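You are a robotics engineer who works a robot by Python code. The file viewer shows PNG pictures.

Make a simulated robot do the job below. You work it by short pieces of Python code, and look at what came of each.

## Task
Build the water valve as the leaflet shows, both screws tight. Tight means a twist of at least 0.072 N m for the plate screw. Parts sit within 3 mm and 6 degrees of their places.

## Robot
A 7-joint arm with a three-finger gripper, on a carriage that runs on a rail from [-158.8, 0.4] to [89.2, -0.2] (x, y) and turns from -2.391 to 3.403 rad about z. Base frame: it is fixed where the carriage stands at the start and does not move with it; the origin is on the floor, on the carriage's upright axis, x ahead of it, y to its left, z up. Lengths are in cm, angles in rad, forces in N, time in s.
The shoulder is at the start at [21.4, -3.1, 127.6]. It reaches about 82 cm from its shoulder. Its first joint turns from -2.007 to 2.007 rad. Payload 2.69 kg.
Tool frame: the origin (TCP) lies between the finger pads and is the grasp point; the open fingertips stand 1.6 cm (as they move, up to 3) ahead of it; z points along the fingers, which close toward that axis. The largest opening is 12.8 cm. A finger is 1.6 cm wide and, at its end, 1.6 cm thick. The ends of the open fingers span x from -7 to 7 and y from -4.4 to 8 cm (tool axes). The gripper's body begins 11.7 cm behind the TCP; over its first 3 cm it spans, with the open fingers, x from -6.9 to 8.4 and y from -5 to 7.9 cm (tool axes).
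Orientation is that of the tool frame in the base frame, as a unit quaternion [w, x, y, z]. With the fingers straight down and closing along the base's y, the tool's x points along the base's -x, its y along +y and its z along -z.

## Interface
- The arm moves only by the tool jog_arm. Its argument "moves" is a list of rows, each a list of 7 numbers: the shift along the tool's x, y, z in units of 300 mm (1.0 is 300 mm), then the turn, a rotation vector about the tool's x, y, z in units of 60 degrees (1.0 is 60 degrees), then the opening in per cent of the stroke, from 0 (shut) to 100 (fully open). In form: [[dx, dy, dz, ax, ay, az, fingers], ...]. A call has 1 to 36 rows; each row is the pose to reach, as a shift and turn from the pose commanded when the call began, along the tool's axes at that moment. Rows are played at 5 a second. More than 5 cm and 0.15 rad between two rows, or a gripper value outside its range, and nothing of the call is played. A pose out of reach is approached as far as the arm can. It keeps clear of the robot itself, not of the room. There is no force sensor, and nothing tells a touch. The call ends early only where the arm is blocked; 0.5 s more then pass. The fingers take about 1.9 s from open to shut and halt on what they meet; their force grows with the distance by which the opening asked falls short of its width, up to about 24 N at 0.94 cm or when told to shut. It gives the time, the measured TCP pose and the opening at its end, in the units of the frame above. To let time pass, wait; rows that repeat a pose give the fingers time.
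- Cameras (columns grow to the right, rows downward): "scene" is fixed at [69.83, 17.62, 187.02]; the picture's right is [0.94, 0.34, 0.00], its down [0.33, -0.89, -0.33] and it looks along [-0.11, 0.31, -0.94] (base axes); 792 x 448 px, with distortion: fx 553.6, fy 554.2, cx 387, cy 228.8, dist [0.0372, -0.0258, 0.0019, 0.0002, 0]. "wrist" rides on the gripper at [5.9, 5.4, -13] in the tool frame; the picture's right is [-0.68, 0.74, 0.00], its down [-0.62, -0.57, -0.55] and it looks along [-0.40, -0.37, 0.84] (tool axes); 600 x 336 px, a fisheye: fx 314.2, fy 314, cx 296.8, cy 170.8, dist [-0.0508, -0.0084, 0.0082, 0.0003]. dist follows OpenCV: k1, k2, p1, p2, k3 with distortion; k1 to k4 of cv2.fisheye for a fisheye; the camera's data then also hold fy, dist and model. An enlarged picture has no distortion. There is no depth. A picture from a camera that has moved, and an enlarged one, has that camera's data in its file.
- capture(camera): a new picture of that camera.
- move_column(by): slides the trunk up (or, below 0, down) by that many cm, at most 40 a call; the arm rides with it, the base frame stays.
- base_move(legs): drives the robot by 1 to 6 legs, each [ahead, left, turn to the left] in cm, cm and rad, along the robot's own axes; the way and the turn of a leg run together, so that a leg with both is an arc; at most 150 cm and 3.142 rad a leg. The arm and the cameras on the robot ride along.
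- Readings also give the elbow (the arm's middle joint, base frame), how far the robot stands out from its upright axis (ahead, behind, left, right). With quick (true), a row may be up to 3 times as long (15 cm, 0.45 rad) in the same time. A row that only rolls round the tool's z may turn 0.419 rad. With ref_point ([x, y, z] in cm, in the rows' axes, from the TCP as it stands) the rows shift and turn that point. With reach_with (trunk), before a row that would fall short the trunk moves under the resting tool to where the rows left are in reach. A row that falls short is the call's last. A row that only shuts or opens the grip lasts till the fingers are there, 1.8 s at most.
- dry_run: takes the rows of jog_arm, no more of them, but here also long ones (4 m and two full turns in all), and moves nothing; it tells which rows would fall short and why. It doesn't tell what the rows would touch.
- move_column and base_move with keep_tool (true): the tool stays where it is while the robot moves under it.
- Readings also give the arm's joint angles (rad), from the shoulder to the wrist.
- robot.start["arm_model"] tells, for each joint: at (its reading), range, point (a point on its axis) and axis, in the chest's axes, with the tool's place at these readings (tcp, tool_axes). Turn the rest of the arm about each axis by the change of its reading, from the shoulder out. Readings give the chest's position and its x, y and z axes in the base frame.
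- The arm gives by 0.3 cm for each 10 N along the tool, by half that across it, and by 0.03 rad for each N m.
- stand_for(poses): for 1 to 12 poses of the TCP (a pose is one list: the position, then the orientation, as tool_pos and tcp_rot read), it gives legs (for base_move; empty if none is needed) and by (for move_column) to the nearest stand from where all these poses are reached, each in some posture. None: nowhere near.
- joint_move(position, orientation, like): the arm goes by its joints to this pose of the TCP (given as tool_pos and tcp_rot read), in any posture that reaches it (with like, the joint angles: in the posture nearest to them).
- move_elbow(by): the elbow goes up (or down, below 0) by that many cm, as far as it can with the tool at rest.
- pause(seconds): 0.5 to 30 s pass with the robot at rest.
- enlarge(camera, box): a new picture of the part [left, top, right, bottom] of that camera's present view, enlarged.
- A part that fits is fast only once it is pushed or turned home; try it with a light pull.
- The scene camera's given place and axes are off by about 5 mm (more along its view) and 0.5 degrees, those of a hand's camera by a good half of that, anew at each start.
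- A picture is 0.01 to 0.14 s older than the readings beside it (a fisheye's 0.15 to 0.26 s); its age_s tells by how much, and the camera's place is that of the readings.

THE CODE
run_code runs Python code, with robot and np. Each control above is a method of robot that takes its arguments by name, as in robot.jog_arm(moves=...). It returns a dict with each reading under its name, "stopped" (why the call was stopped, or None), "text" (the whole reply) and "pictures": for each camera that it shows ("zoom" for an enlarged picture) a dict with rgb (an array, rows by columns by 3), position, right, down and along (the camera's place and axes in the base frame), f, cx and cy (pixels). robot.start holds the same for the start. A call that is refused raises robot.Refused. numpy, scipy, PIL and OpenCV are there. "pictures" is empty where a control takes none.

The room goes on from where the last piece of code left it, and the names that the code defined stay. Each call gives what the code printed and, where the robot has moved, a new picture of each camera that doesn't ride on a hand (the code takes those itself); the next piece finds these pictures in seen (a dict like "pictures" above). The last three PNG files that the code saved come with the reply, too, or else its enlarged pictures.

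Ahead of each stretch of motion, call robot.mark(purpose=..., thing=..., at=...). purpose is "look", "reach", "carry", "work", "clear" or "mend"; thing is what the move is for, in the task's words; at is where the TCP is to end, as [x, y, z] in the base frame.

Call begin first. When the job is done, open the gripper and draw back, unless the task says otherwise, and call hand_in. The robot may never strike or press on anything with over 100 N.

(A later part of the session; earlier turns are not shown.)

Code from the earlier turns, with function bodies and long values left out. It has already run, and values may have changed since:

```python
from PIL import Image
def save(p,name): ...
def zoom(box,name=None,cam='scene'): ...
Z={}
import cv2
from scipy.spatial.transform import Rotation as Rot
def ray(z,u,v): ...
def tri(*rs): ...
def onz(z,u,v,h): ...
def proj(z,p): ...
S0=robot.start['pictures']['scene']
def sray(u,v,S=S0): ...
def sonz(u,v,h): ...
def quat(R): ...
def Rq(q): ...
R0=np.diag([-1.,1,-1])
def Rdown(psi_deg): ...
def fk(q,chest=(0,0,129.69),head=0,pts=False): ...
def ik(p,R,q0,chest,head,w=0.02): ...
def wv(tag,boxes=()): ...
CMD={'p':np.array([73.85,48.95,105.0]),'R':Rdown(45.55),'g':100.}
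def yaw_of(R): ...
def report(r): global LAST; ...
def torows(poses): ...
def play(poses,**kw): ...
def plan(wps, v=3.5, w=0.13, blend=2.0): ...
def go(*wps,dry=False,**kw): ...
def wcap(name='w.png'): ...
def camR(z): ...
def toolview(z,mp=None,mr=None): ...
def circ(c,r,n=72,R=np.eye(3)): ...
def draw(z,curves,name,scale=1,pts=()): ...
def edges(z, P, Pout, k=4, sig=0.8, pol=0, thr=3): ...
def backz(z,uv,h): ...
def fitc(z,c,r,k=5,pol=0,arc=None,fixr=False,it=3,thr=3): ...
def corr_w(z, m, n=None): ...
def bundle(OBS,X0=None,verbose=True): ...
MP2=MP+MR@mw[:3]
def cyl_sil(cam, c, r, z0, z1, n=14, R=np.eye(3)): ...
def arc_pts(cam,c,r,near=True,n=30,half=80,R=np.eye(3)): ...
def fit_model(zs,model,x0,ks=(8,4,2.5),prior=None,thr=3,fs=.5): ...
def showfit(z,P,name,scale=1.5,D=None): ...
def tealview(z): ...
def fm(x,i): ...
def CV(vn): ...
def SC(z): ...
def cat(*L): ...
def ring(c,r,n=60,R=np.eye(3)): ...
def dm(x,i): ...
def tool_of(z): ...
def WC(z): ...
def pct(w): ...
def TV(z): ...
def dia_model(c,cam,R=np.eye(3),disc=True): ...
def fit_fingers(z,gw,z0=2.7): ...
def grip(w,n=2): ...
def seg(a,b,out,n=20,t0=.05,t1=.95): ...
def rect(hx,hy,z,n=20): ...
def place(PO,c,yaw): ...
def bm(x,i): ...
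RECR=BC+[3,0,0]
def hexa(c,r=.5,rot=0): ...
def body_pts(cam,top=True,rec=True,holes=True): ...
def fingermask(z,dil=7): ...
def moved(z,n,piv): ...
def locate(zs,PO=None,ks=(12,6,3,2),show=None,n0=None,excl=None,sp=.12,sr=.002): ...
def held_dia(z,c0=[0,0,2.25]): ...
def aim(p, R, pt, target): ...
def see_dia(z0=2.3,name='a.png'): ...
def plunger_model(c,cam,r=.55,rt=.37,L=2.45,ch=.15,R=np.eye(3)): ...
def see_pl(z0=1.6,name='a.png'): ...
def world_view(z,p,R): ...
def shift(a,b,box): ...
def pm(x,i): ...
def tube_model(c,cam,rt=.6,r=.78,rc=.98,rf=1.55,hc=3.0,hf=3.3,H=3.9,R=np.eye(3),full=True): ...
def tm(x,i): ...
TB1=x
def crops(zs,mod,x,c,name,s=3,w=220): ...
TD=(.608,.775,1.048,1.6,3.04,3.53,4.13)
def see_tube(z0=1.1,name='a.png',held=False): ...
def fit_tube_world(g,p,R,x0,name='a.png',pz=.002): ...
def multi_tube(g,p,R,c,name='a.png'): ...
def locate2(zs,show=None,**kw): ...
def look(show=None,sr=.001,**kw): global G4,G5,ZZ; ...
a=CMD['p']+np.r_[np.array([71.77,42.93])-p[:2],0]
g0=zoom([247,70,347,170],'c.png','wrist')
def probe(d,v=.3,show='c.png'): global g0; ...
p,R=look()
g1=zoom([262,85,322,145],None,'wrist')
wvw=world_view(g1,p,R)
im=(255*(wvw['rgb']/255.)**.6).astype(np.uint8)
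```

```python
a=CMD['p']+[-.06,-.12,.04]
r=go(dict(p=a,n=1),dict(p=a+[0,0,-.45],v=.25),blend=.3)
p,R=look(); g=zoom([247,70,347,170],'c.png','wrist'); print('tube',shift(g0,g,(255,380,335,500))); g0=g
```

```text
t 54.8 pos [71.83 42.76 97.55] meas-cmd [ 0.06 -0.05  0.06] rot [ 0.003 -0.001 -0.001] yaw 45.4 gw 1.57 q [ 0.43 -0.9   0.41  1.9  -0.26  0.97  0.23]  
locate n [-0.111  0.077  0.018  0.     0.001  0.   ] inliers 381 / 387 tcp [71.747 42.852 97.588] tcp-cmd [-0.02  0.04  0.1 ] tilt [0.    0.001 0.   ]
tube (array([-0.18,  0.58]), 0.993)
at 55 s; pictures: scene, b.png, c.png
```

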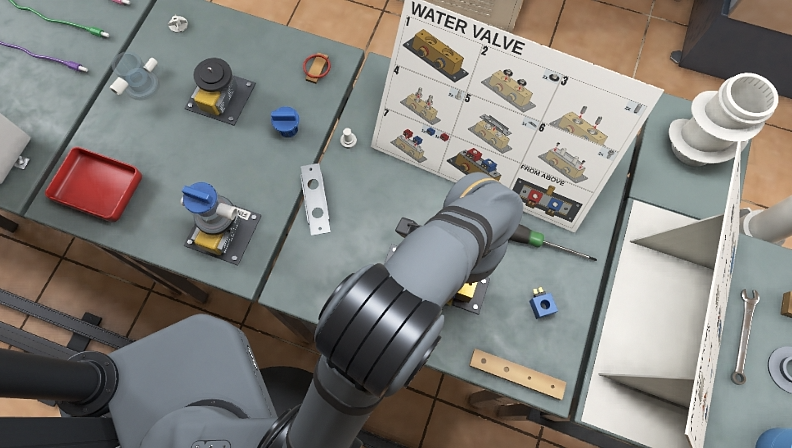

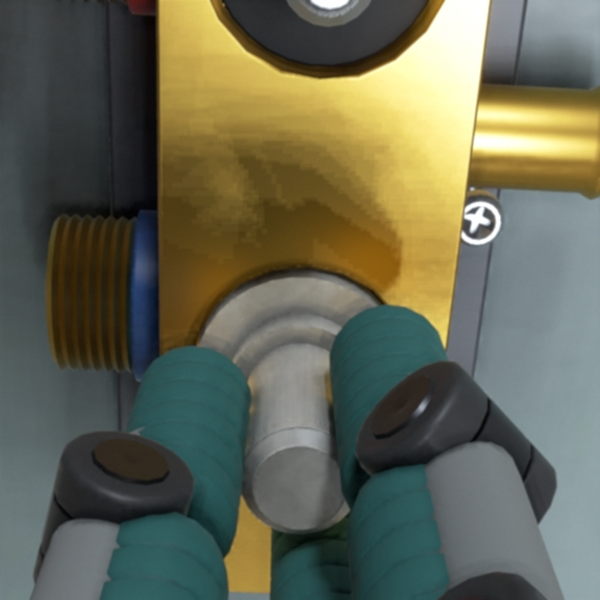

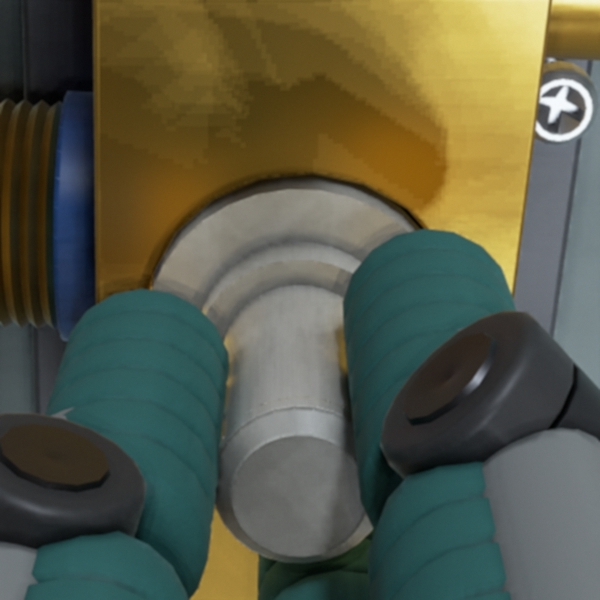

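```python
robot.mark(purpose='work',thing='guide tube',at=[71.76,42.85,97.3])
r=go(dict(p=CMD['p']+[0,0,-.45],v=.25),blend=.3)
p,R=look(); g=zoom([247,70,347,170],None,'wrist'); print('tube',shift(g0,g,(255,380,335,500)))
robot.mark(purpose='clear',thing='guide tube',at=[71.76,42.85,101])
r=play([(CMD['p']+[0,0,.15],CMD['R'],CMD['g'])]+[(CMD['p']+[0,0,.2],CMD['R'],pct(2.9))]*2)
p,R=look(); g=zoom([247,70,347,170],'c.png','wrist'); print(multi_tube(g,p,R,[71.72,42.85,92.45,0]))
z=CV('St2')
def tm(x,i): return tube_model(x[:3],z['position'],*TD,R=R0)
x,sd,res,D=fit_model([z],tm,onz(z,372,186,92.3),prior=[1,1,.001],ks=(6,3,2)); print(x,res); TB2=x
z=CV('Sm'); print(fit_model([z],tm,np.r_[TB1[:2]-[0,.03],92.3],prior=[1,1,.001],ks=(6,3,2))[:3])
```

```text
t 55.6 pos [71.9  42.88 97.26] meas-cmd [0.13 0.07 0.22] rot [ 0.004  0.002 -0.002] yaw 45.4 gw 1.57 q [ 0.43 -0.9   0.42  1.9  -0.25  0.96  0.23]  
locate n [-0.097  0.012 -0.06  -0.001  0.     0.001] inliers 363 / 377 tcp [71.737 42.875 97.231] tcp-cmd [-0.03  0.06  0.19] tilt [ 0.002 -0.001 -0.001]
tube (array([0.03, 0.24]), 0.991)
t 56.5 pos [71.89 42.87 97.22] meas-cmd [ 0.12  0.06 -0.02] rot [-0.004 -0.002 -0.001] yaw 45.4 gw 2.9 q [ 0.42 -0.9   0.42  1.9  -0.26  0.97  0.23]  
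locate n [-0.152  0.064  0.105  0.     0.001  0.001] inliers 343 / 352 tcp [71.729 42.827 97.28 ] tcp-cmd [-0.04  0.02  0.04] tilt [-0.006 -0.003 -0.001]
(126, 0.32226789697232994, array([71.745, 42.792, 92.606,  0.   , -0.007]))
(124, 0.3269401657271701, array([71.745, 42.791, 92.607,  0.   , -0.007]))
(116, 0.23244712627429387, array([71.738, 42.791, 92.651,  0.   , -0.017]))
(116, 0.37223165708706263, array([71.745, 42.792, 92.607,  0.   , -0.007]))
[71.745 42.792 92.606  0.    -0.007]
[43.993 63.444 92.3  ] 0.1241764010402463
(array([60.972, 53.526, 92.3  ]), array([0.002, 0.002, 0.001]), 0.12923096274289464)
at 57 s; pictures: scene, b.png, c.png, a.png
```

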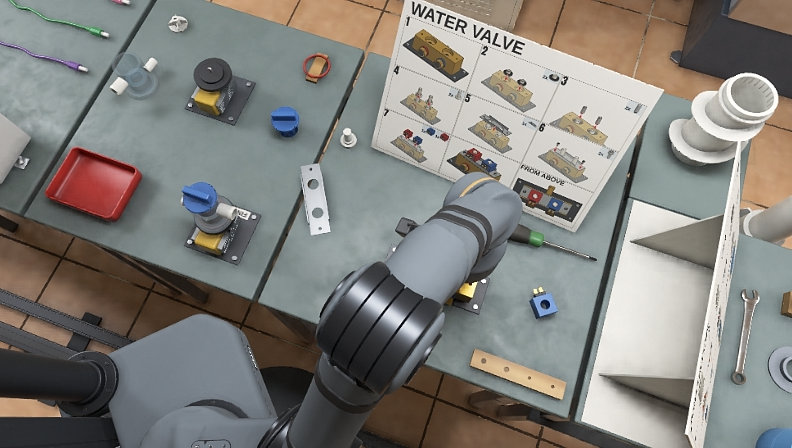

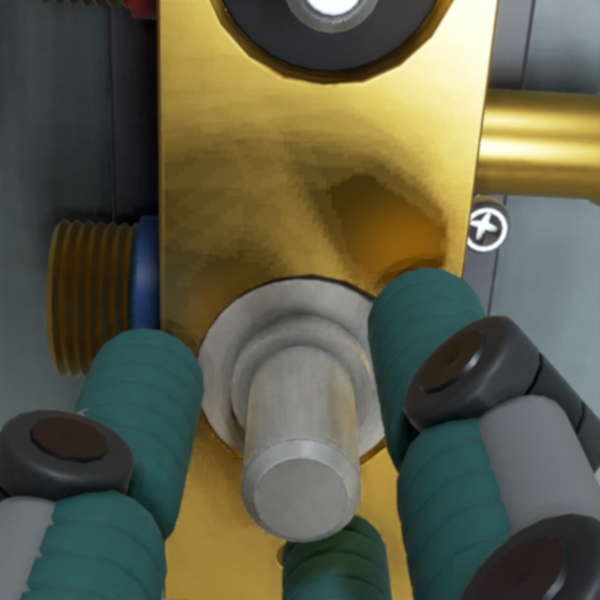

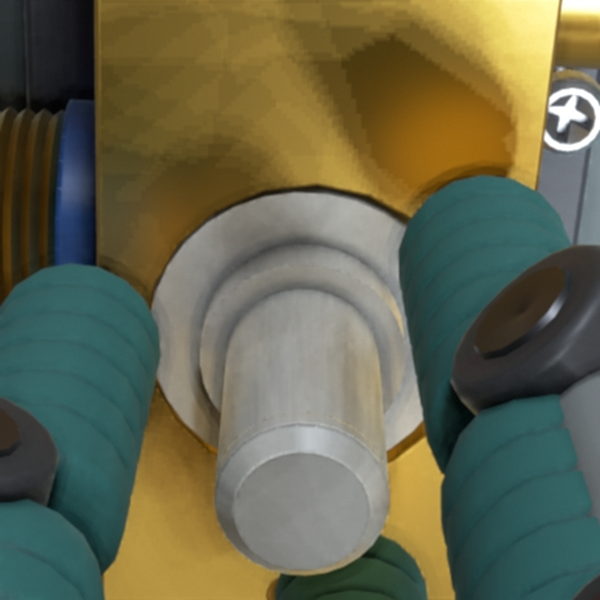

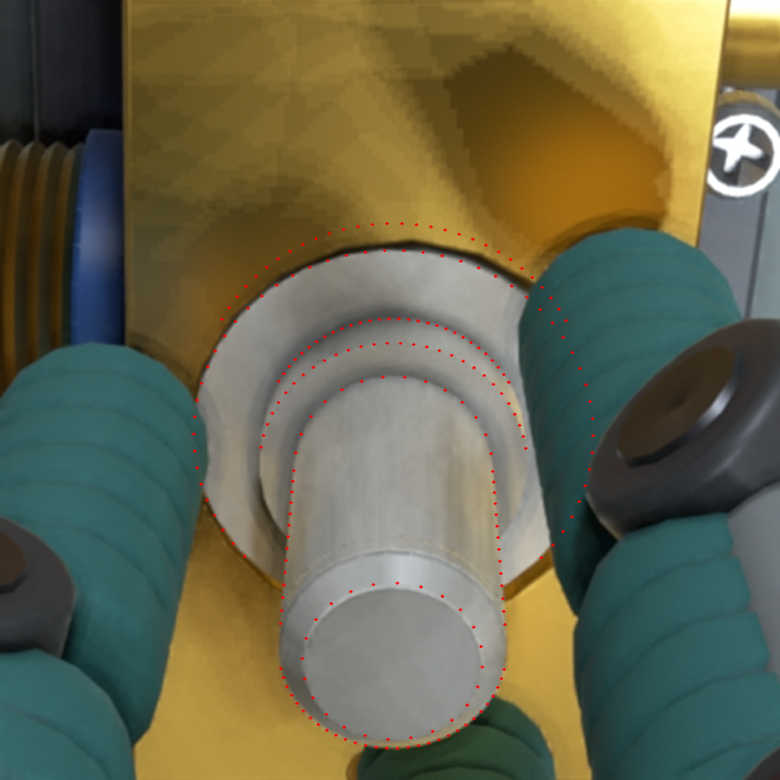

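```python
SS=SC(S0)
def sr2(u,v): return sray(u,v,SS)
def s2z(u,v,h):
    o,d=sr2(u,v); return o+d*(h-o[2])/d[2]
BL=s2z(372,147,88.2);BR=s2z(574.5,232,88.2); e=(BR-BL)/np.linalg.norm(BR-BL)
o,d=sr2(662.5,90); t=((BR-o)@e)/(d@e); TR=o+t*d; print(BL,BR,TR,np.linalg.norm(BR-BL),np.linalg.norm(TR-BR))
o,d=sr2(407,0); t=((BL-o)@e)/(d@e); print('left edge at top of picture',o+t*d)
for n,u,v in [('tFL',258,300),('tFR',572,420),('tBL',368,54)]: print(n,s2z(u,v,88.2))
```

```text
[48.825 63.862 88.2  ] [90.491 60.351 88.2  ] [ 91.786  75.725 113.708] 41.813207075954104 29.811270768275936
left edge at top of picture [ 50.06   78.514 113.471]
tFL [40.426 28.287 88.2  ]
tFR [97.966 28.001 88.2  ]
tBL [40.397 83.828 88.2  ]
at 57 s; pictures: none, as the robot has not moved
```

```python
robot.mark(purpose='reach',thing='guide tube',at=[44.0,63.47,93.3])
r=go(dict(p=[71.76,42.83,101.3],v=2),dict(p=[62,48,101.5]),dict(p=[44.0,63.47,99.5],v=4),dict(p=[44.0,63.47,93.35],v=1.6))
print(see_tube())
Z['body5']=zoom([370,235,502,310],'b.png')
```

```text
t 60.3 pos [43.94 63.44 93.26] meas-cmd [-0.06 -0.03 -0.09] rot [-0.004 -0.002 -0.001] yaw 45.4 gw 2.9 q [-0.26 -0.74  0.89  1.15 -0.36  1.3   0.65]  
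(array([-0.002,  0.043,  1.007,  0.004, -0.009]), 0.3815578800756942)
at 60 s; pictures: scene, a.png, b.png
```

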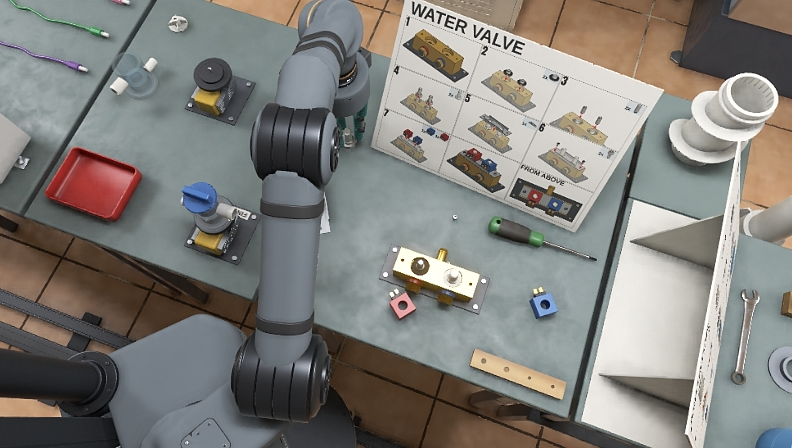

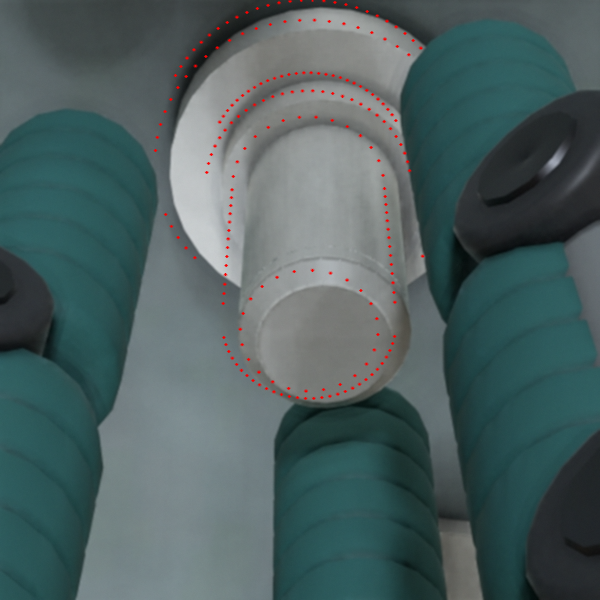

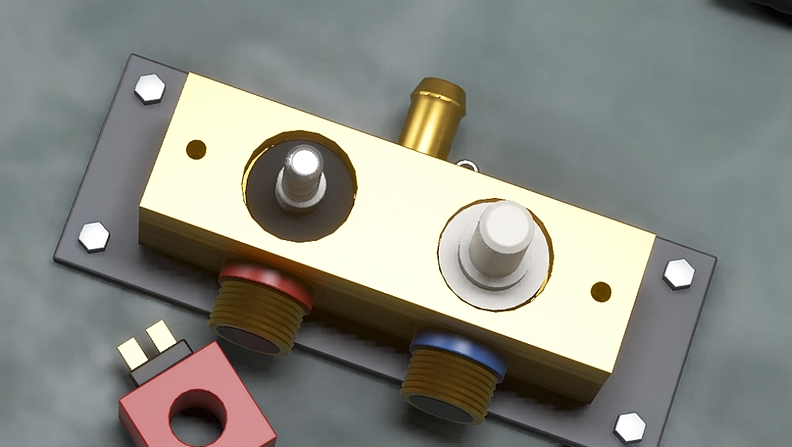

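```python
z=SC(Z['body5'])
print(fitc(z,[65.81,42.86,93.34],.72,arc=(170,370),fixr=True),fitc(z,[65.81,42.86,92.45],1.59,arc=(60,200),fixr=True,k=3))
a=CMD['p']+[.07,.17,0]
r=play([(a,CMD['R'],pct(2.4))]+[(a,CMD['R'],pct(1.05))]*2)
robot.mark(purpose='carry',thing='guide tube',at=[65.8,42.86,97.5])
r=go(dict(p=[44.1,63.2,97],v=2.5),dict(p=[52,53,102]),dict(p=[65.82,42.84,102.8],v=4),dict(p=[65.82,42.84,101.5],v=1))
p,R=look('c.png'); x,res=see_tube(1.0,held=True); print(x,res)
HB=x[:3]+Rot.from_rotvec([x[3],x[4],0]).apply([0,0,4.13]); print(HB,p+R@HB)
wvw=ZZ[3]; g=zoom([267,75,327,135],None,'wrist'); wvw=world_view(g,p,R)
print('hub base',fitc(wvw,[65.81,42.86,92.46],.72,arc=(125,240),fixr=True))
```

```text
(array([65.814, 42.87 , 93.34 ]), 0.72, np.float64(0.16203319110343278), np.float64(0.9850746268656716)) (array([65.815, 42.827, 92.45 ]), 1.59, np.float64(0.10223691457525122), np.float64(0.8723404255319149))
t 61.2 pos [44.06 63.63 93.18] meas-cmd [-0.01 -0.01 -0.17] rot [-0.004 -0.002 -0.001] yaw 45.4 gw 1.51 q [-0.27 -0.74  0.9   1.14 -0.36  1.3   0.65]  
t 64.3 pos [ 65.77  42.79 101.44] meas-cmd [-0.05 -0.05 -0.06] rot [-0.004 -0.002  0.001] yaw 45.5 gw 1.51 q [ 0.33 -0.96  0.27  1.93 -0.3   1.11  0.34]  
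locate n [-0.206  0.15   0.086  0.001  0.001  0.001] inliers 546 / 551 tcp [ 65.758  42.862 101.633] tcp-cmd [-0.06  0.02  0.13] tilt [-0.007 -0.003 -0.001]
[-0.012 -0.036  0.889 -0.026  0.013] 0.434182954343102
[0.041 0.071 5.018] [65.693 42.848 96.615]
hub base (array([65.836, 42.853, 92.46 ]), 0.72, np.float64(0.11096982239827975), np.float64(1.0))
at 64 s; pictures: scene, b.png, c.png, a.png
```

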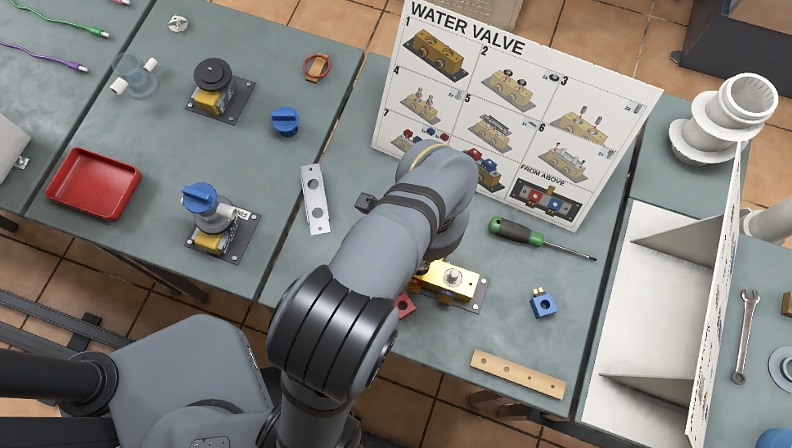

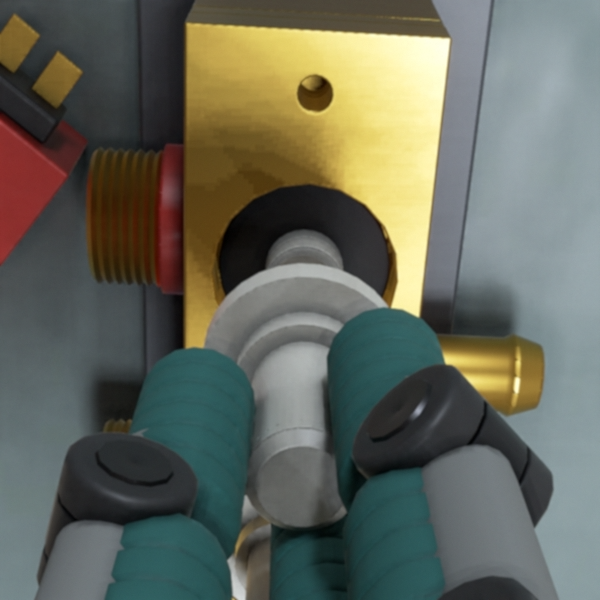

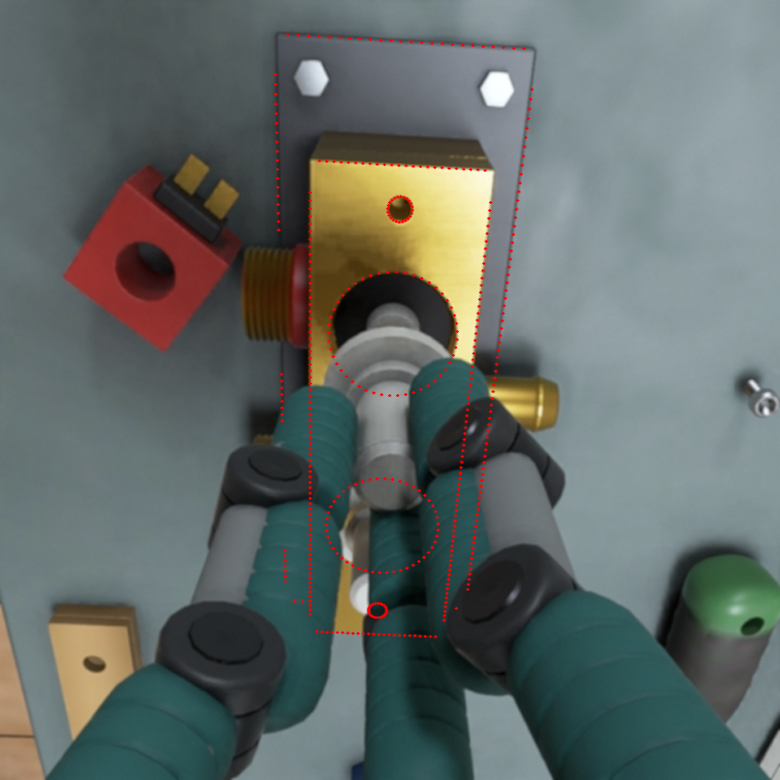

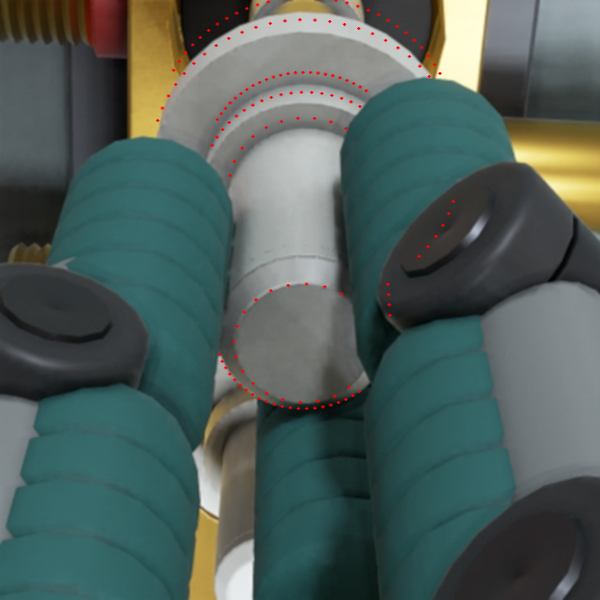

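```python
def held_tube(zb=5.1,name='a.png',pz=.03):
    g=zoom([242,75,352,185],None,'wrist'); tv=TV(g); m=fingermask(g,5); out=[]
    def full(x):
        Rt=Rot.from_rotvec([x[3],x[4],0]).as_matrix(); return tube_model(x[:3]-Rt[:,2]*4.13,MP2,*TD,R=Rt)
    for d in (-.2,-.1,0,.1):
      for l in (-.07,.07):
        b=np.array([.74,.67])*d+np.array([-.67,.74])*l
        x0=np.array([b[0],b[1],zb,-b[1]/3,b[0]/3]); P,O=full(x0); uv=np.clip(proj(tv,P).round().astype(int),0,599); k=~m[uv[:,1],uv[:,0]]
        def mod(x,i):
            P,O=full(x); return P[k],O[k]
        x,sd,res,D=fit_model([tv],mod,x0,ks=(7,4,3,2),prior=[1,1,pz,.1,.1])
        uv,ok,n=D[0]; e=((proj(tv,mod(x,0)[0])-uv)*n).sum(1); out.append((int((ok&(abs(e)<.7)).sum()),res,x))
    out.sort(key=lambda a:-a[0]); showfit(tv,full(out[0][2])[0],name,1.2); print(out[0],out[1]); return out[0][2]
x=held_tube(); HB=x[:3]; print(p+R@HB, R@Rot.from_rotvec([x[3],x[4],0]).apply([0,0,1]))
```

```text
(114, 0.1992881310836173, array([-0.119, -0.089,  5.172,  0.   , -0.009])) (111, 0.21632635076622314, array([-0.126, -0.094,  5.198, -0.001, -0.009]))
[65.92  42.849 96.462] [ 0.009 -0.001 -1.   ]
at 64 s; pictures: a.png
```

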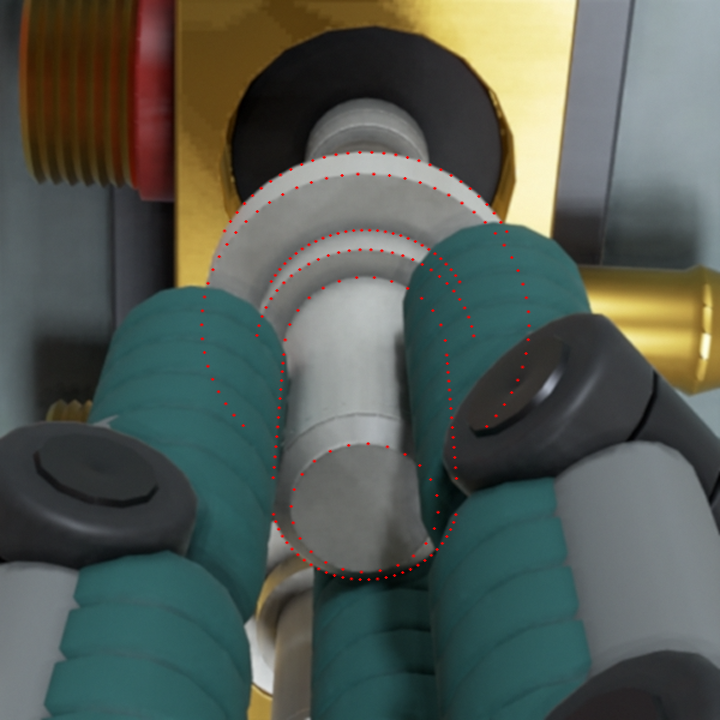

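```python
TG=np.array([65.825,42.855,93.55]); a=aim(p,R,HB,TG)
r=go(dict(p=[a[0],a[1],CMD['p'][2]-.4],n=1),dict(p=a,v=.7),blend=1)
p,R=look(); x=held_tube(5.15); HB=x[:3]; print(p+R@HB-TG)
```

```text
t 65.7 pos [65.7  42.96 98.59] meas-cmd [-0.03  0.11  0.  ] rot [-0.007 -0.003 -0.002] yaw 45.4 gw 1.51 q [ 0.34 -0.98  0.33  1.98 -0.26  0.98  0.38]  
locate n [-0.172  0.063  0.091 -0.001  0.001  0.001] inliers 464 / 469 tcp [65.667 42.871 98.665] tcp-cmd [-0.06  0.02  0.08] tilt [-0.007 -0.002 -0.003]
(115, 0.3184403849396302, array([-0.135, -0.099,  5.234, -0.003, -0.008])) (113, 0.2993577832360955, array([-0.131, -0.098,  5.223, -0.002, -0.008]))
[ 0.02   0.008 -0.119]
at 66 s; pictures: scene, b.png, a.png
```

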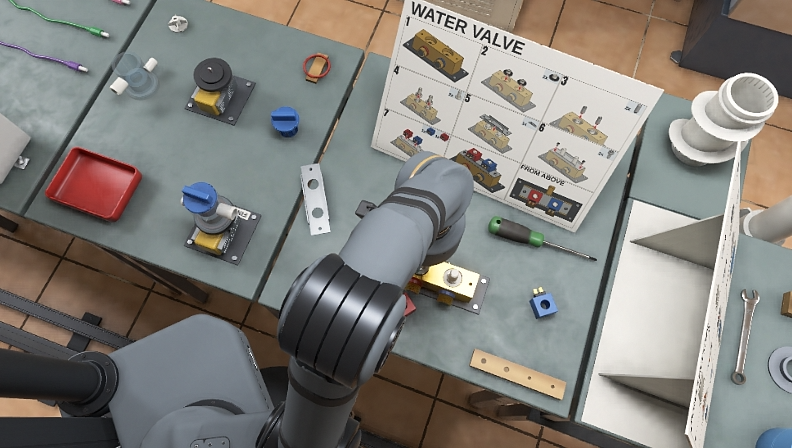

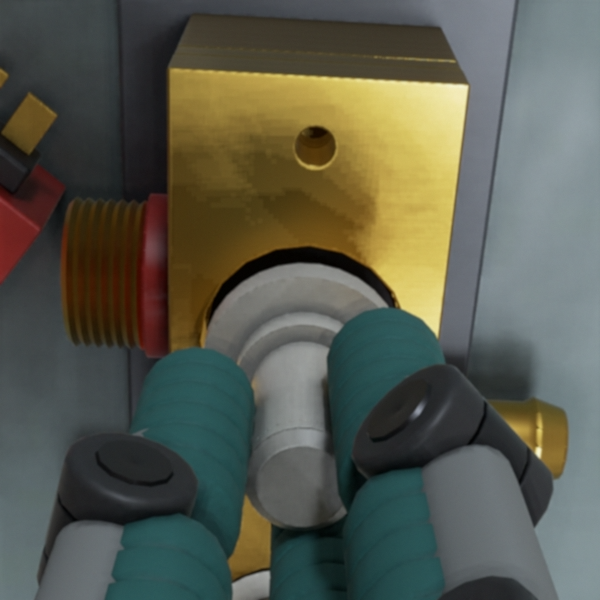

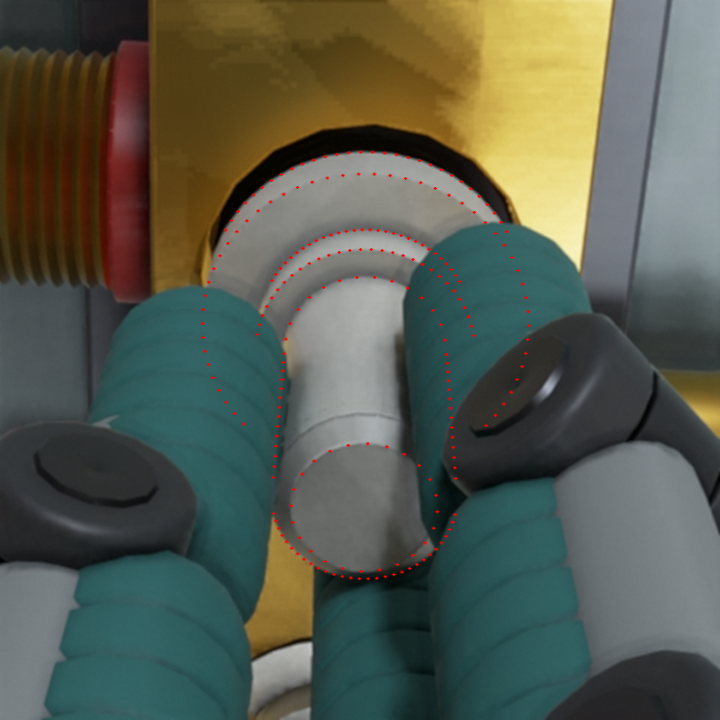

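```python
g0=zoom([247,70,347,170],None,'wrist')
r=go(dict(p=CMD['p']+[0,0,-.55],v=.25),blend=.3)
p,R=look(); g=zoom([247,70,347,170],'c.png','wrist'); print('tube',shift(g0,g,(255,380,335,500)),p+R@HB)
```

```text
t 66.6 pos [65.6  42.86 97.97] meas-cmd [-0.13  0.01 -0.07] rot [-0.007 -0.003 -0.002] yaw 45.4 gw 1.51 q [ 0.34 -0.98  0.34  1.99 -0.26  0.95  0.39]  
locate n [-0.229  0.123  0.114  0.     0.001  0.   ] inliers 452 / 464 tcp [65.74  42.794 98.022] tcp-cmd [ 0.01 -0.05 -0.02] tilt [-0.006 -0.002 -0.001]
tube (array([-0.15,  0.04]), 0.994) [65.914 42.789 92.787]
at 67 s; pictures: scene, b.png, c.png
```

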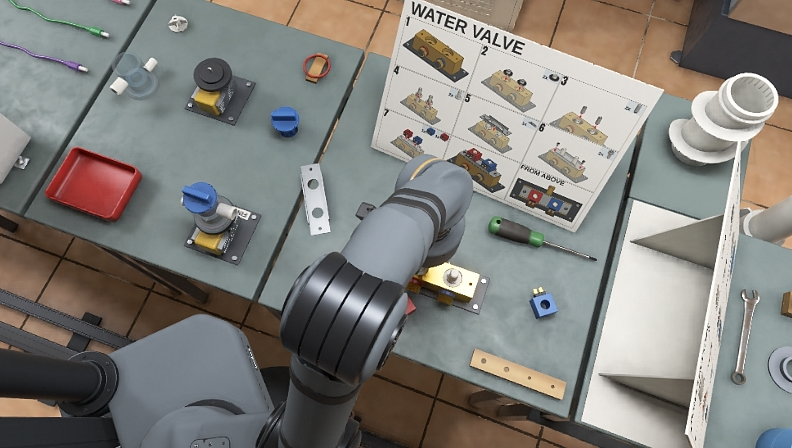

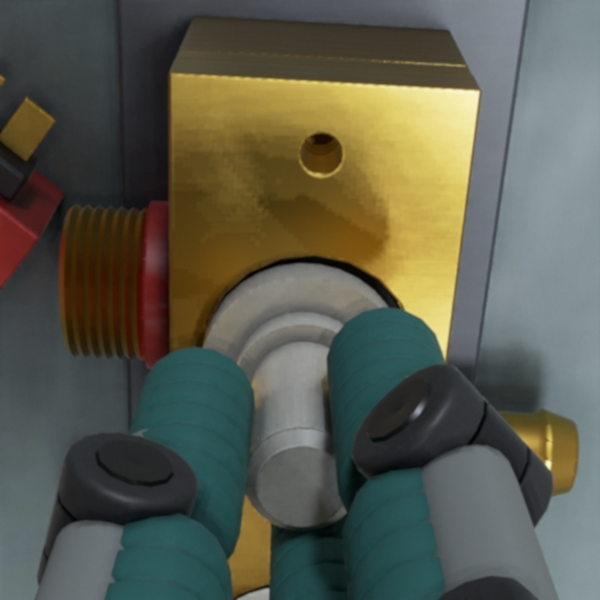

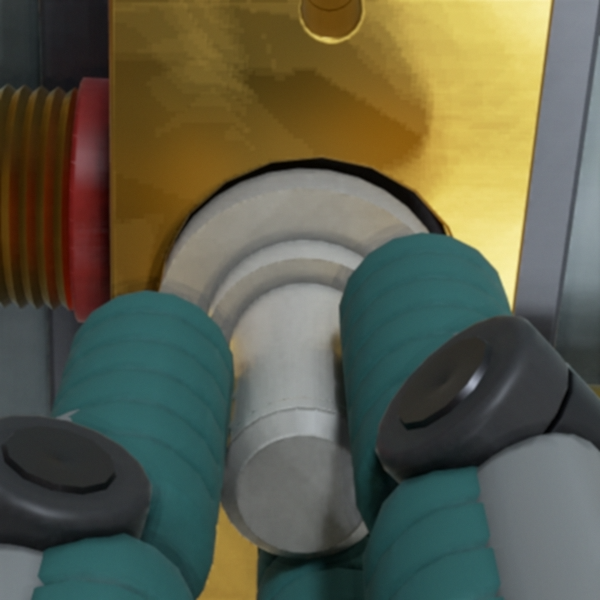

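```python
robot.mark(purpose='work',thing='guide tube',at=[65.7,42.85,97.5])
r=go(dict(p=CMD['p']+[-.07,.06,-.68],v=.3),blend=.3)
p,R=look(); g=zoom([247,70,347,170],None,'wrist'); print('tube',shift(g0,g,(255,380,335,500)),p+R@HB)
robot.mark(purpose='clear',thing='guide tube',at=[65.7,42.85,101])
r=play([(CMD['p']+[0,0,.15],CMD['R'],CMD['g'])]+[(CMD['p']+[0,0,.2],CMD['R'],pct(2.9))]*2)
g=zoom([247,70,347,170],'c.png','wrist')
zs=[CV('Spl'),CV('0c')]
def plate_local(cam,hl=7.2,hw=1.8,rw=2.0,rl=4.8,rh=.6,rb=1.13,rs=.3,t=.2):
    # origin: centre of the top face
    L=[]
    for s in (-1,1):
        L+=[ring([3*s,0,0],rb,40),ring([6.2*s,0,0],rs,16),seg([hl*s,-hw,0],[hl*s,hw,0],[s,0,0],14)]
        for e in (-1,1):
            L+=[seg([(rl+.3)*e,hw*s,0],[hl*e,hw*s,0],[0,s,0],8)]
        L+=[seg([-rl,rw*s,rh],[rl,rw*s,rh],[0,s,0],30),seg([-rl,(rw-t)*s,rh],[rl,(rw-t)*s,rh],[0,-s,0],30)]
        for e in (-1,1): L+=[seg([rl*e,(rw-t)*s,rh],[rl*e,rw*s,rh],[e,0,0],2,.3,.7)]
    return cat(*L)
def plm(x,i): return place(plate_local(None,*x[4:12]),x[:3]+(np.r_[x[12:14],0] if i else 0),x[3])
a=onz(zs[0],362.5,373.5,88.4);b=onz(zs[0],312,50,88.4); print(a,b,np.linalg.norm(a-b))
x0=np.r_[(a+b)/2,np.arctan2(*(b-a)[1::-1]),7.2,1.8,2.0,4.8,.6,1.13,.3,.2,0,0]
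x,sd,res,D=fit_model(zs,plm,x0,prior=[1,1,.03]+[1]*9+[.05,.05],ks=(4,3,2,2)); print(x,'\n',sd,res,np.degrees(x[3])); PLT=x
crops(zs,plm,x,x[:3],'a.png',2,420)
```

```text
t 67.4 pos [65.69 42.9  97.61] meas-cmd [ 0.03 -0.01  0.25] rot [-0.004 -0.002  0.001] yaw 45.5 gw 1.51 q [ 0.34 -0.98  0.35  2.   -0.25  0.93  0.4 ]  
locate n [-0.191 -0.025  0.047 -0.     0.001  0.001] inliers 453 / 459 tcp [65.686 42.958 97.567] tcp-cmd [0.03 0.05 0.21] tilt [-0.006 -0.003 -0.   ]
tube (array([-0.24,  0.09]), 0.967) [65.868 42.952 92.333]
t 68.5 pos [65.75 42.91 97.48] meas-cmd [ 0.09  0.   -0.08] rot [-0.004  0.     0.001] yaw 45.5 gw 2.87 q [ 0.34 -0.98  0.35  2.   -0.25  0.93  0.4 ]  
[45.718 44.541 88.4  ] [39.382 55.187 88.4  ] 12.389078089692257
[42.489 49.918 88.236  2.108  7.196  1.82   2.005  4.965  0.885  1.091  0.305  0.167  0.004  0.046] 
 [0.016 0.02  0.059 0.    0.006 0.003 0.003 0.008 0.016 0.002 0.003 0.004 0.009 0.019] 0.14992590369574083 120.80571101119706
at 69 s; pictures: scene, b.png, c.png, a.png
```

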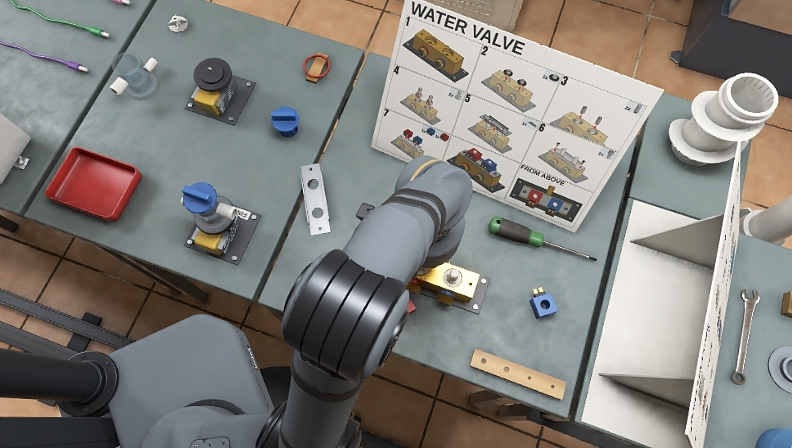

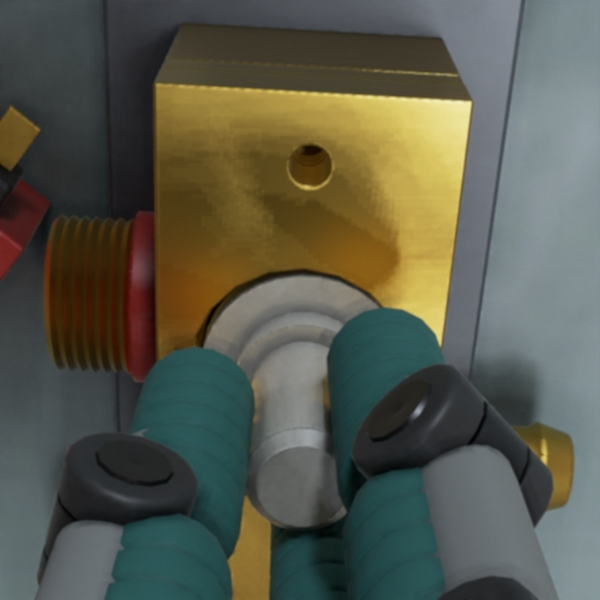

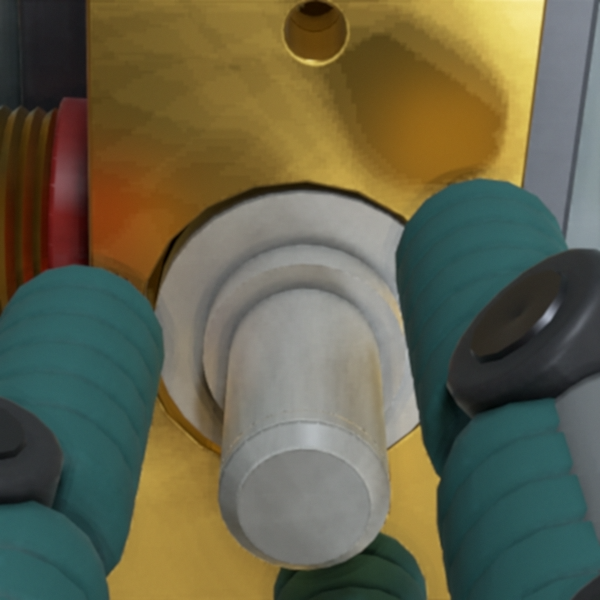

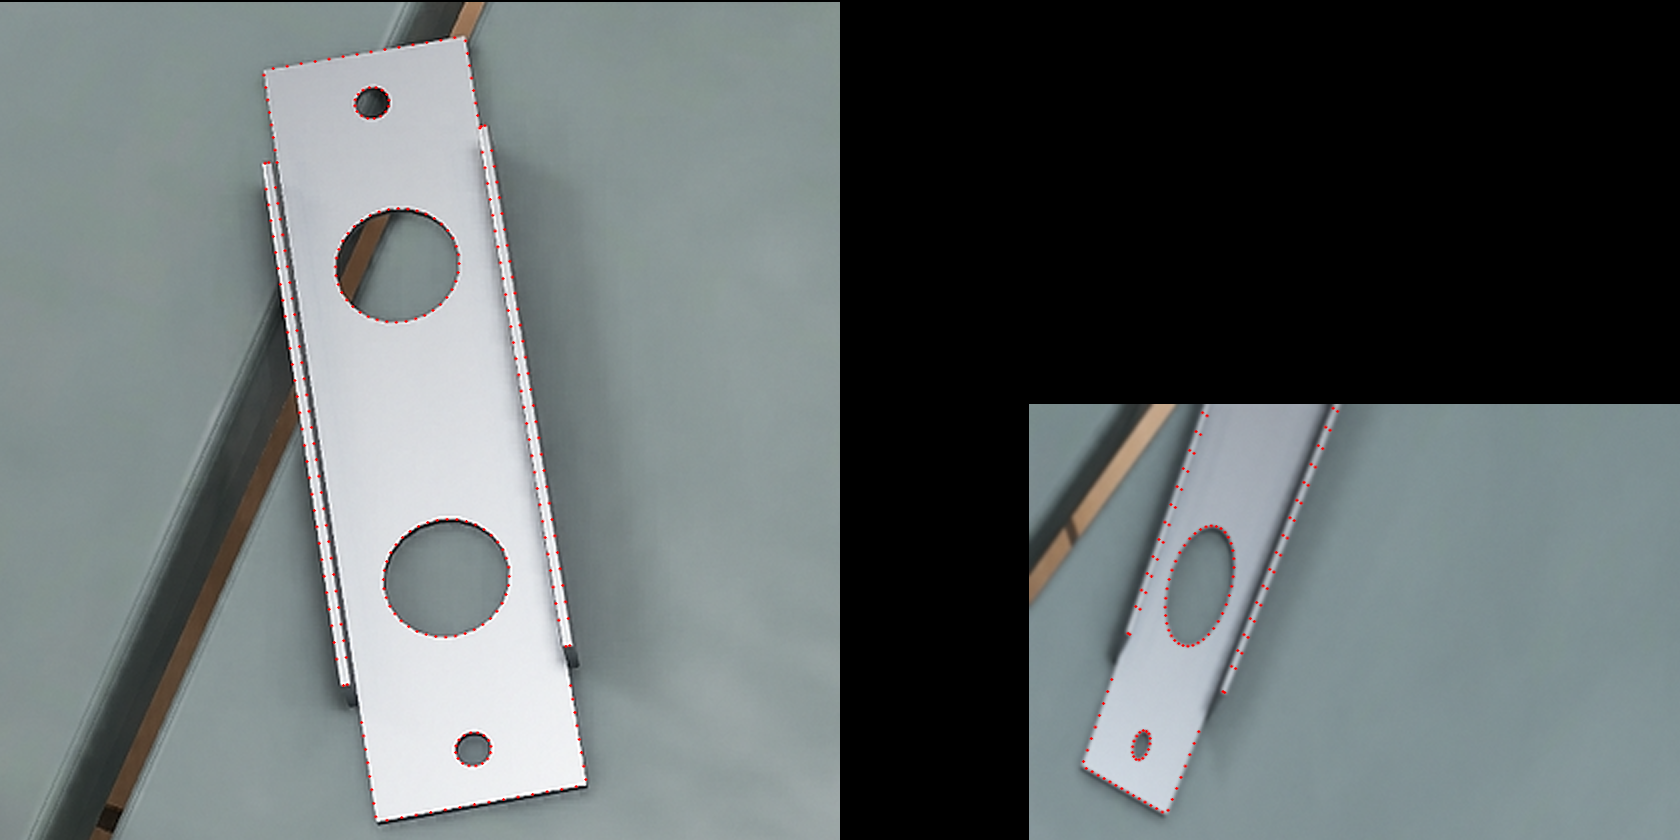

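```python
PD=(7.2,1.82,2.0,4.97,.885,1.095,.305,.17)
PC=np.array([42.53,49.87,88.38]); psi=120.8
u1=np.array([np.cos(np.radians(90+psi)),np.sin(np.radians(90+psi)),0]); T=PC-.93*u1
robot.mark(purpose='reach',thing='plate',at=[T[0],T[1],91.3])
r=go(dict(p=[65.7,42.9,101.4],v=2),dict(p=[58,45.3,101.3],R=Rdown(70),g=pct(4.5)),dict(p=[T[0],T[1],96.5],R=Rdown(psi),g=pct(7.4)),dict(p=[T[0],T[1],93.2],v=1.5))
g=zoom([147,10,447,310],'a.png','wrist'); Z['body6']=zoom([370,235,502,310],'b.png')
print(fit_fingers(g,r['gripper_width'],2.6))
```

```text
t 72.2 pos [43.31 50.27 93.14] meas-cmd [-0.02 -0.08 -0.06] rot [-0.004  0.    -0.002] yaw 120.7 gw 7.36 q [ 0.01 -1.19  0.61  1.75 -0.24  0.92 -0.37]  
(array([ 0.019, -0.002,  2.421]), 0.2483657905419922)
at 72 s; pictures: scene, a.png, b.png
```

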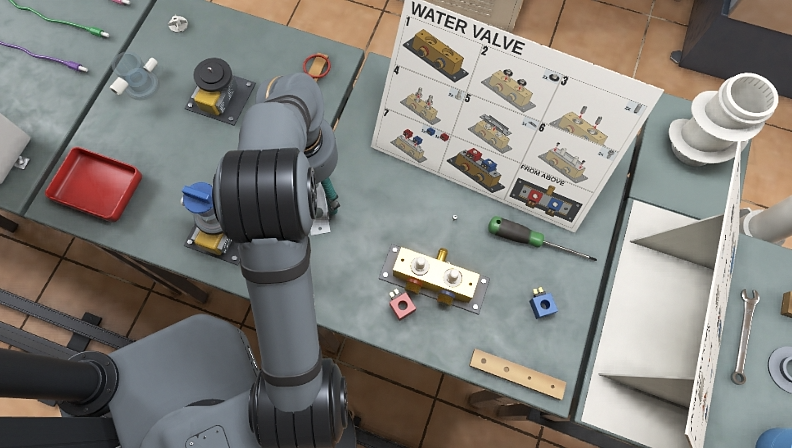

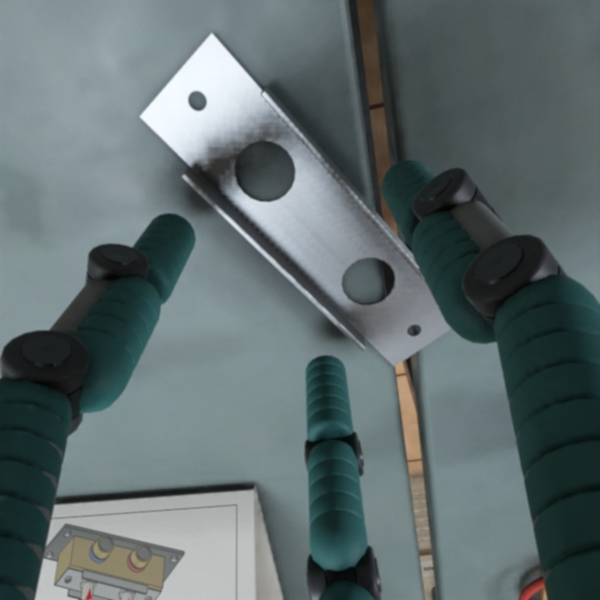

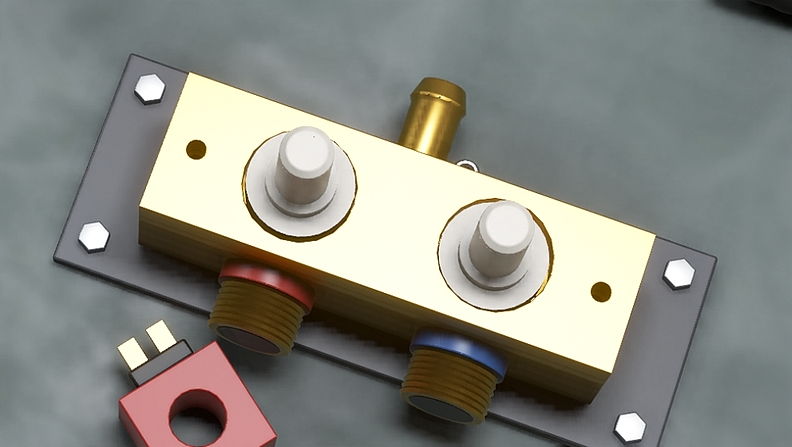

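```python
PLOC=plate_local(None,*PD)
def plate_pose(x):  # tool frame pose of plate (top face centre, axes)
    return x[:3],Rot.from_rotvec(x[3:6]).as_matrix()@np.diag([1.,-1,-1])
def fit_plate(gs,x0,prior=(1,1,1,.01,.01,.1),name='a.png',ks=(10,6,3,2),starts=((0,0,0),)):
    tvs=[TV(g) for g in gs]; ms_=[fingermask(g,6) for g in gs]; best=None
    def full(x):
        c,Rp=plate_pose(x); return PLOC[0]@Rp.T+c,PLOC[1]@Rp.T+c
    for st in starts:
        xs=np.array(x0,float); xs[:3]+=st; K=[]
        for tv,m in zip(tvs,ms_):
            uv=np.clip(proj(tv,full(xs)[0]).round().astype(int),0,599); K.append(~m[uv[:,1],uv[:,0]])
        def mod(x,i):
            P,O=full(x); return P[K[i]],O[K[i]]
        x,sd,res,D=fit_model(tvs,mod,xs,prior=prior,ks=ks); n_=0
        for i,tv in enumerate(tvs):
            uv,ok,n=D[i]; e=((proj(tv,mod(x,i)[0])-uv)*n).sum(1); n_+=int((ok&(abs(e)<.8)).sum())
        if best is None or n_>best[0]: best=(n_,x,sd,res)
    showfit(tvs[0],full(best[1])[0],name,1.5); print(best); return best[1]
x=fit_plate([g],[0,.93,4.85,0,0,0],starts=[(0,0,0),(.2,0,0),(-.2,0,0),(0,.2,0),(0,-.2,0)])
z=SC(Z['body6'])
def tm(x,i):
    P,O=tube_model(x[:3],z['position'],*TD,R=R0); return P[:-30],O[:-30]
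for c in ([65.83,42.93,96.58],[71.74,42.8,96.58]): print(fit_model([z],tm,c,prior=[1,1,.001],ks=(4,3,2))[:3])
```

```text
(237, array([-0.141,  0.853,  5.02 ,  0.   , -0.004,  0.001]), array([0.003, 0.004, 0.013, 0.003, 0.002, 0.001]), 0.23377322674453527)
(array([65.773, 42.944, 96.58 ]), array([0.002, 0.002, 0.001]), 0.14451707961282945)
(array([71.738, 42.825, 96.58 ]), array([0.002, 0.002, 0.   ]), 0.16997464035073429)
at 72 s; pictures: a.png
```

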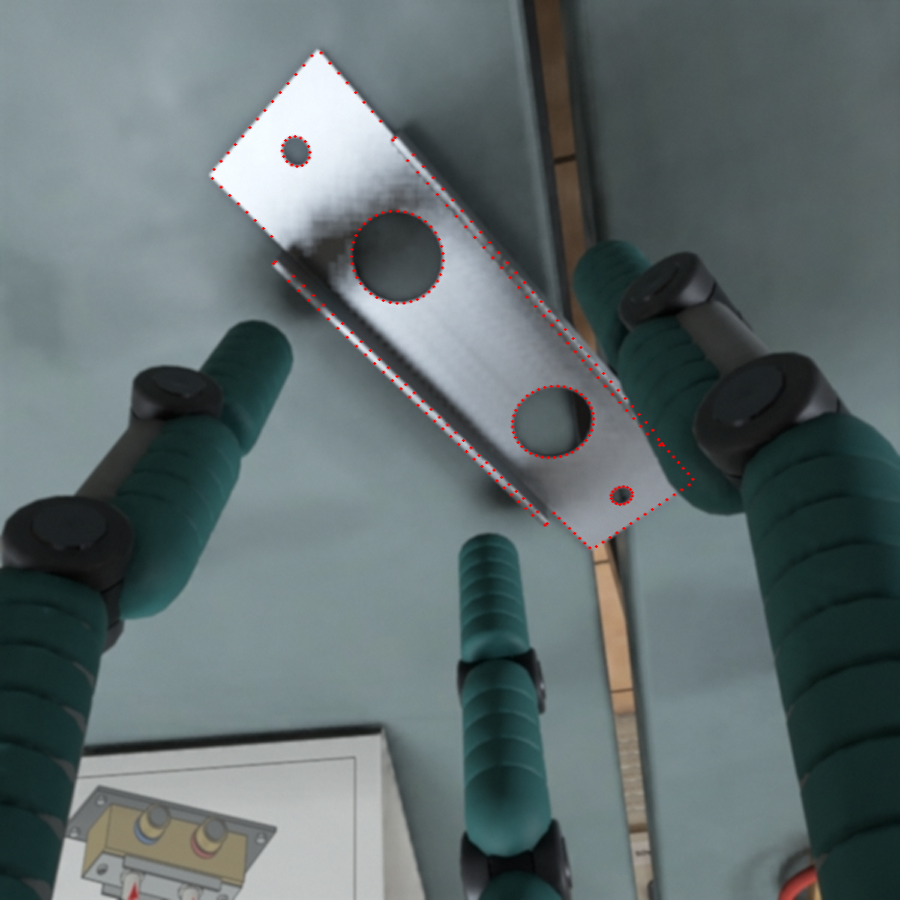

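```python
a=CMD['p']+CMD['R']@np.array([-.1,-.06,2.22])
r=go(dict(p=a,v=1),blend=1); r=grip(5.1)
robot.mark(purpose='carry',thing='plate',at=[68.77,43.8,96.0])
r=go(dict(p=a+[0,0,3.5],v=2),dict(p=[53,47.5,100.5],R=Rdown(150)),dict(p=[68.77,43.8,101.5],R=Rdown(179.3)),dict(p=[68.77,43.8,100.3],v=1))
g=zoom([147,10,447,310],'c.png','wrist'); g2=zoom([207,50,387,230],'b.png','wrist')
XP=fit_plate([g,g2],[0,.93,2.75,0,0,0],prior=(1,1,1,.05,.05,.1),starts=[(0,0,0),(.2,0,0),(-.2,0,0),(0,.2,0),(0,-.2,0)])
```

```text
t 73.3 pos [43.33 50.41 91.01] meas-cmd [ 0.   -0.05  0.03] rot [-0.004  0.    -0.001] yaw 120.8 gw 7.36 q [ 0.02 -1.2   0.66  1.76 -0.22  0.85 -0.35]  
t 74.5 pos [43.19 50.34 91.02] meas-cmd [-0.14 -0.12  0.04] rot [0. 0. 0.] yaw 120.8 gw 5.87 q [ 0.02 -1.2   0.66  1.76 -0.22  0.84 -0.35]  
t 77.7 pos [ 68.81  43.79 100.27] meas-cmd [ 0.04 -0.01 -0.03] rot [-0.002 -0.002  0.   ] yaw 179.3 gw 5.87 q [ 0.42 -0.98  0.37  1.83 -0.3   1.1  -2.06]  
(335, array([ 0.065,  0.902,  2.671, -0.012, -0.001, -0.002]), array([0.002, 0.003, 0.008, 0.002, 0.001, 0.   ]), 0.2461907023971956)
at 78 s; pictures: scene, c.png, b.png, a.png
```

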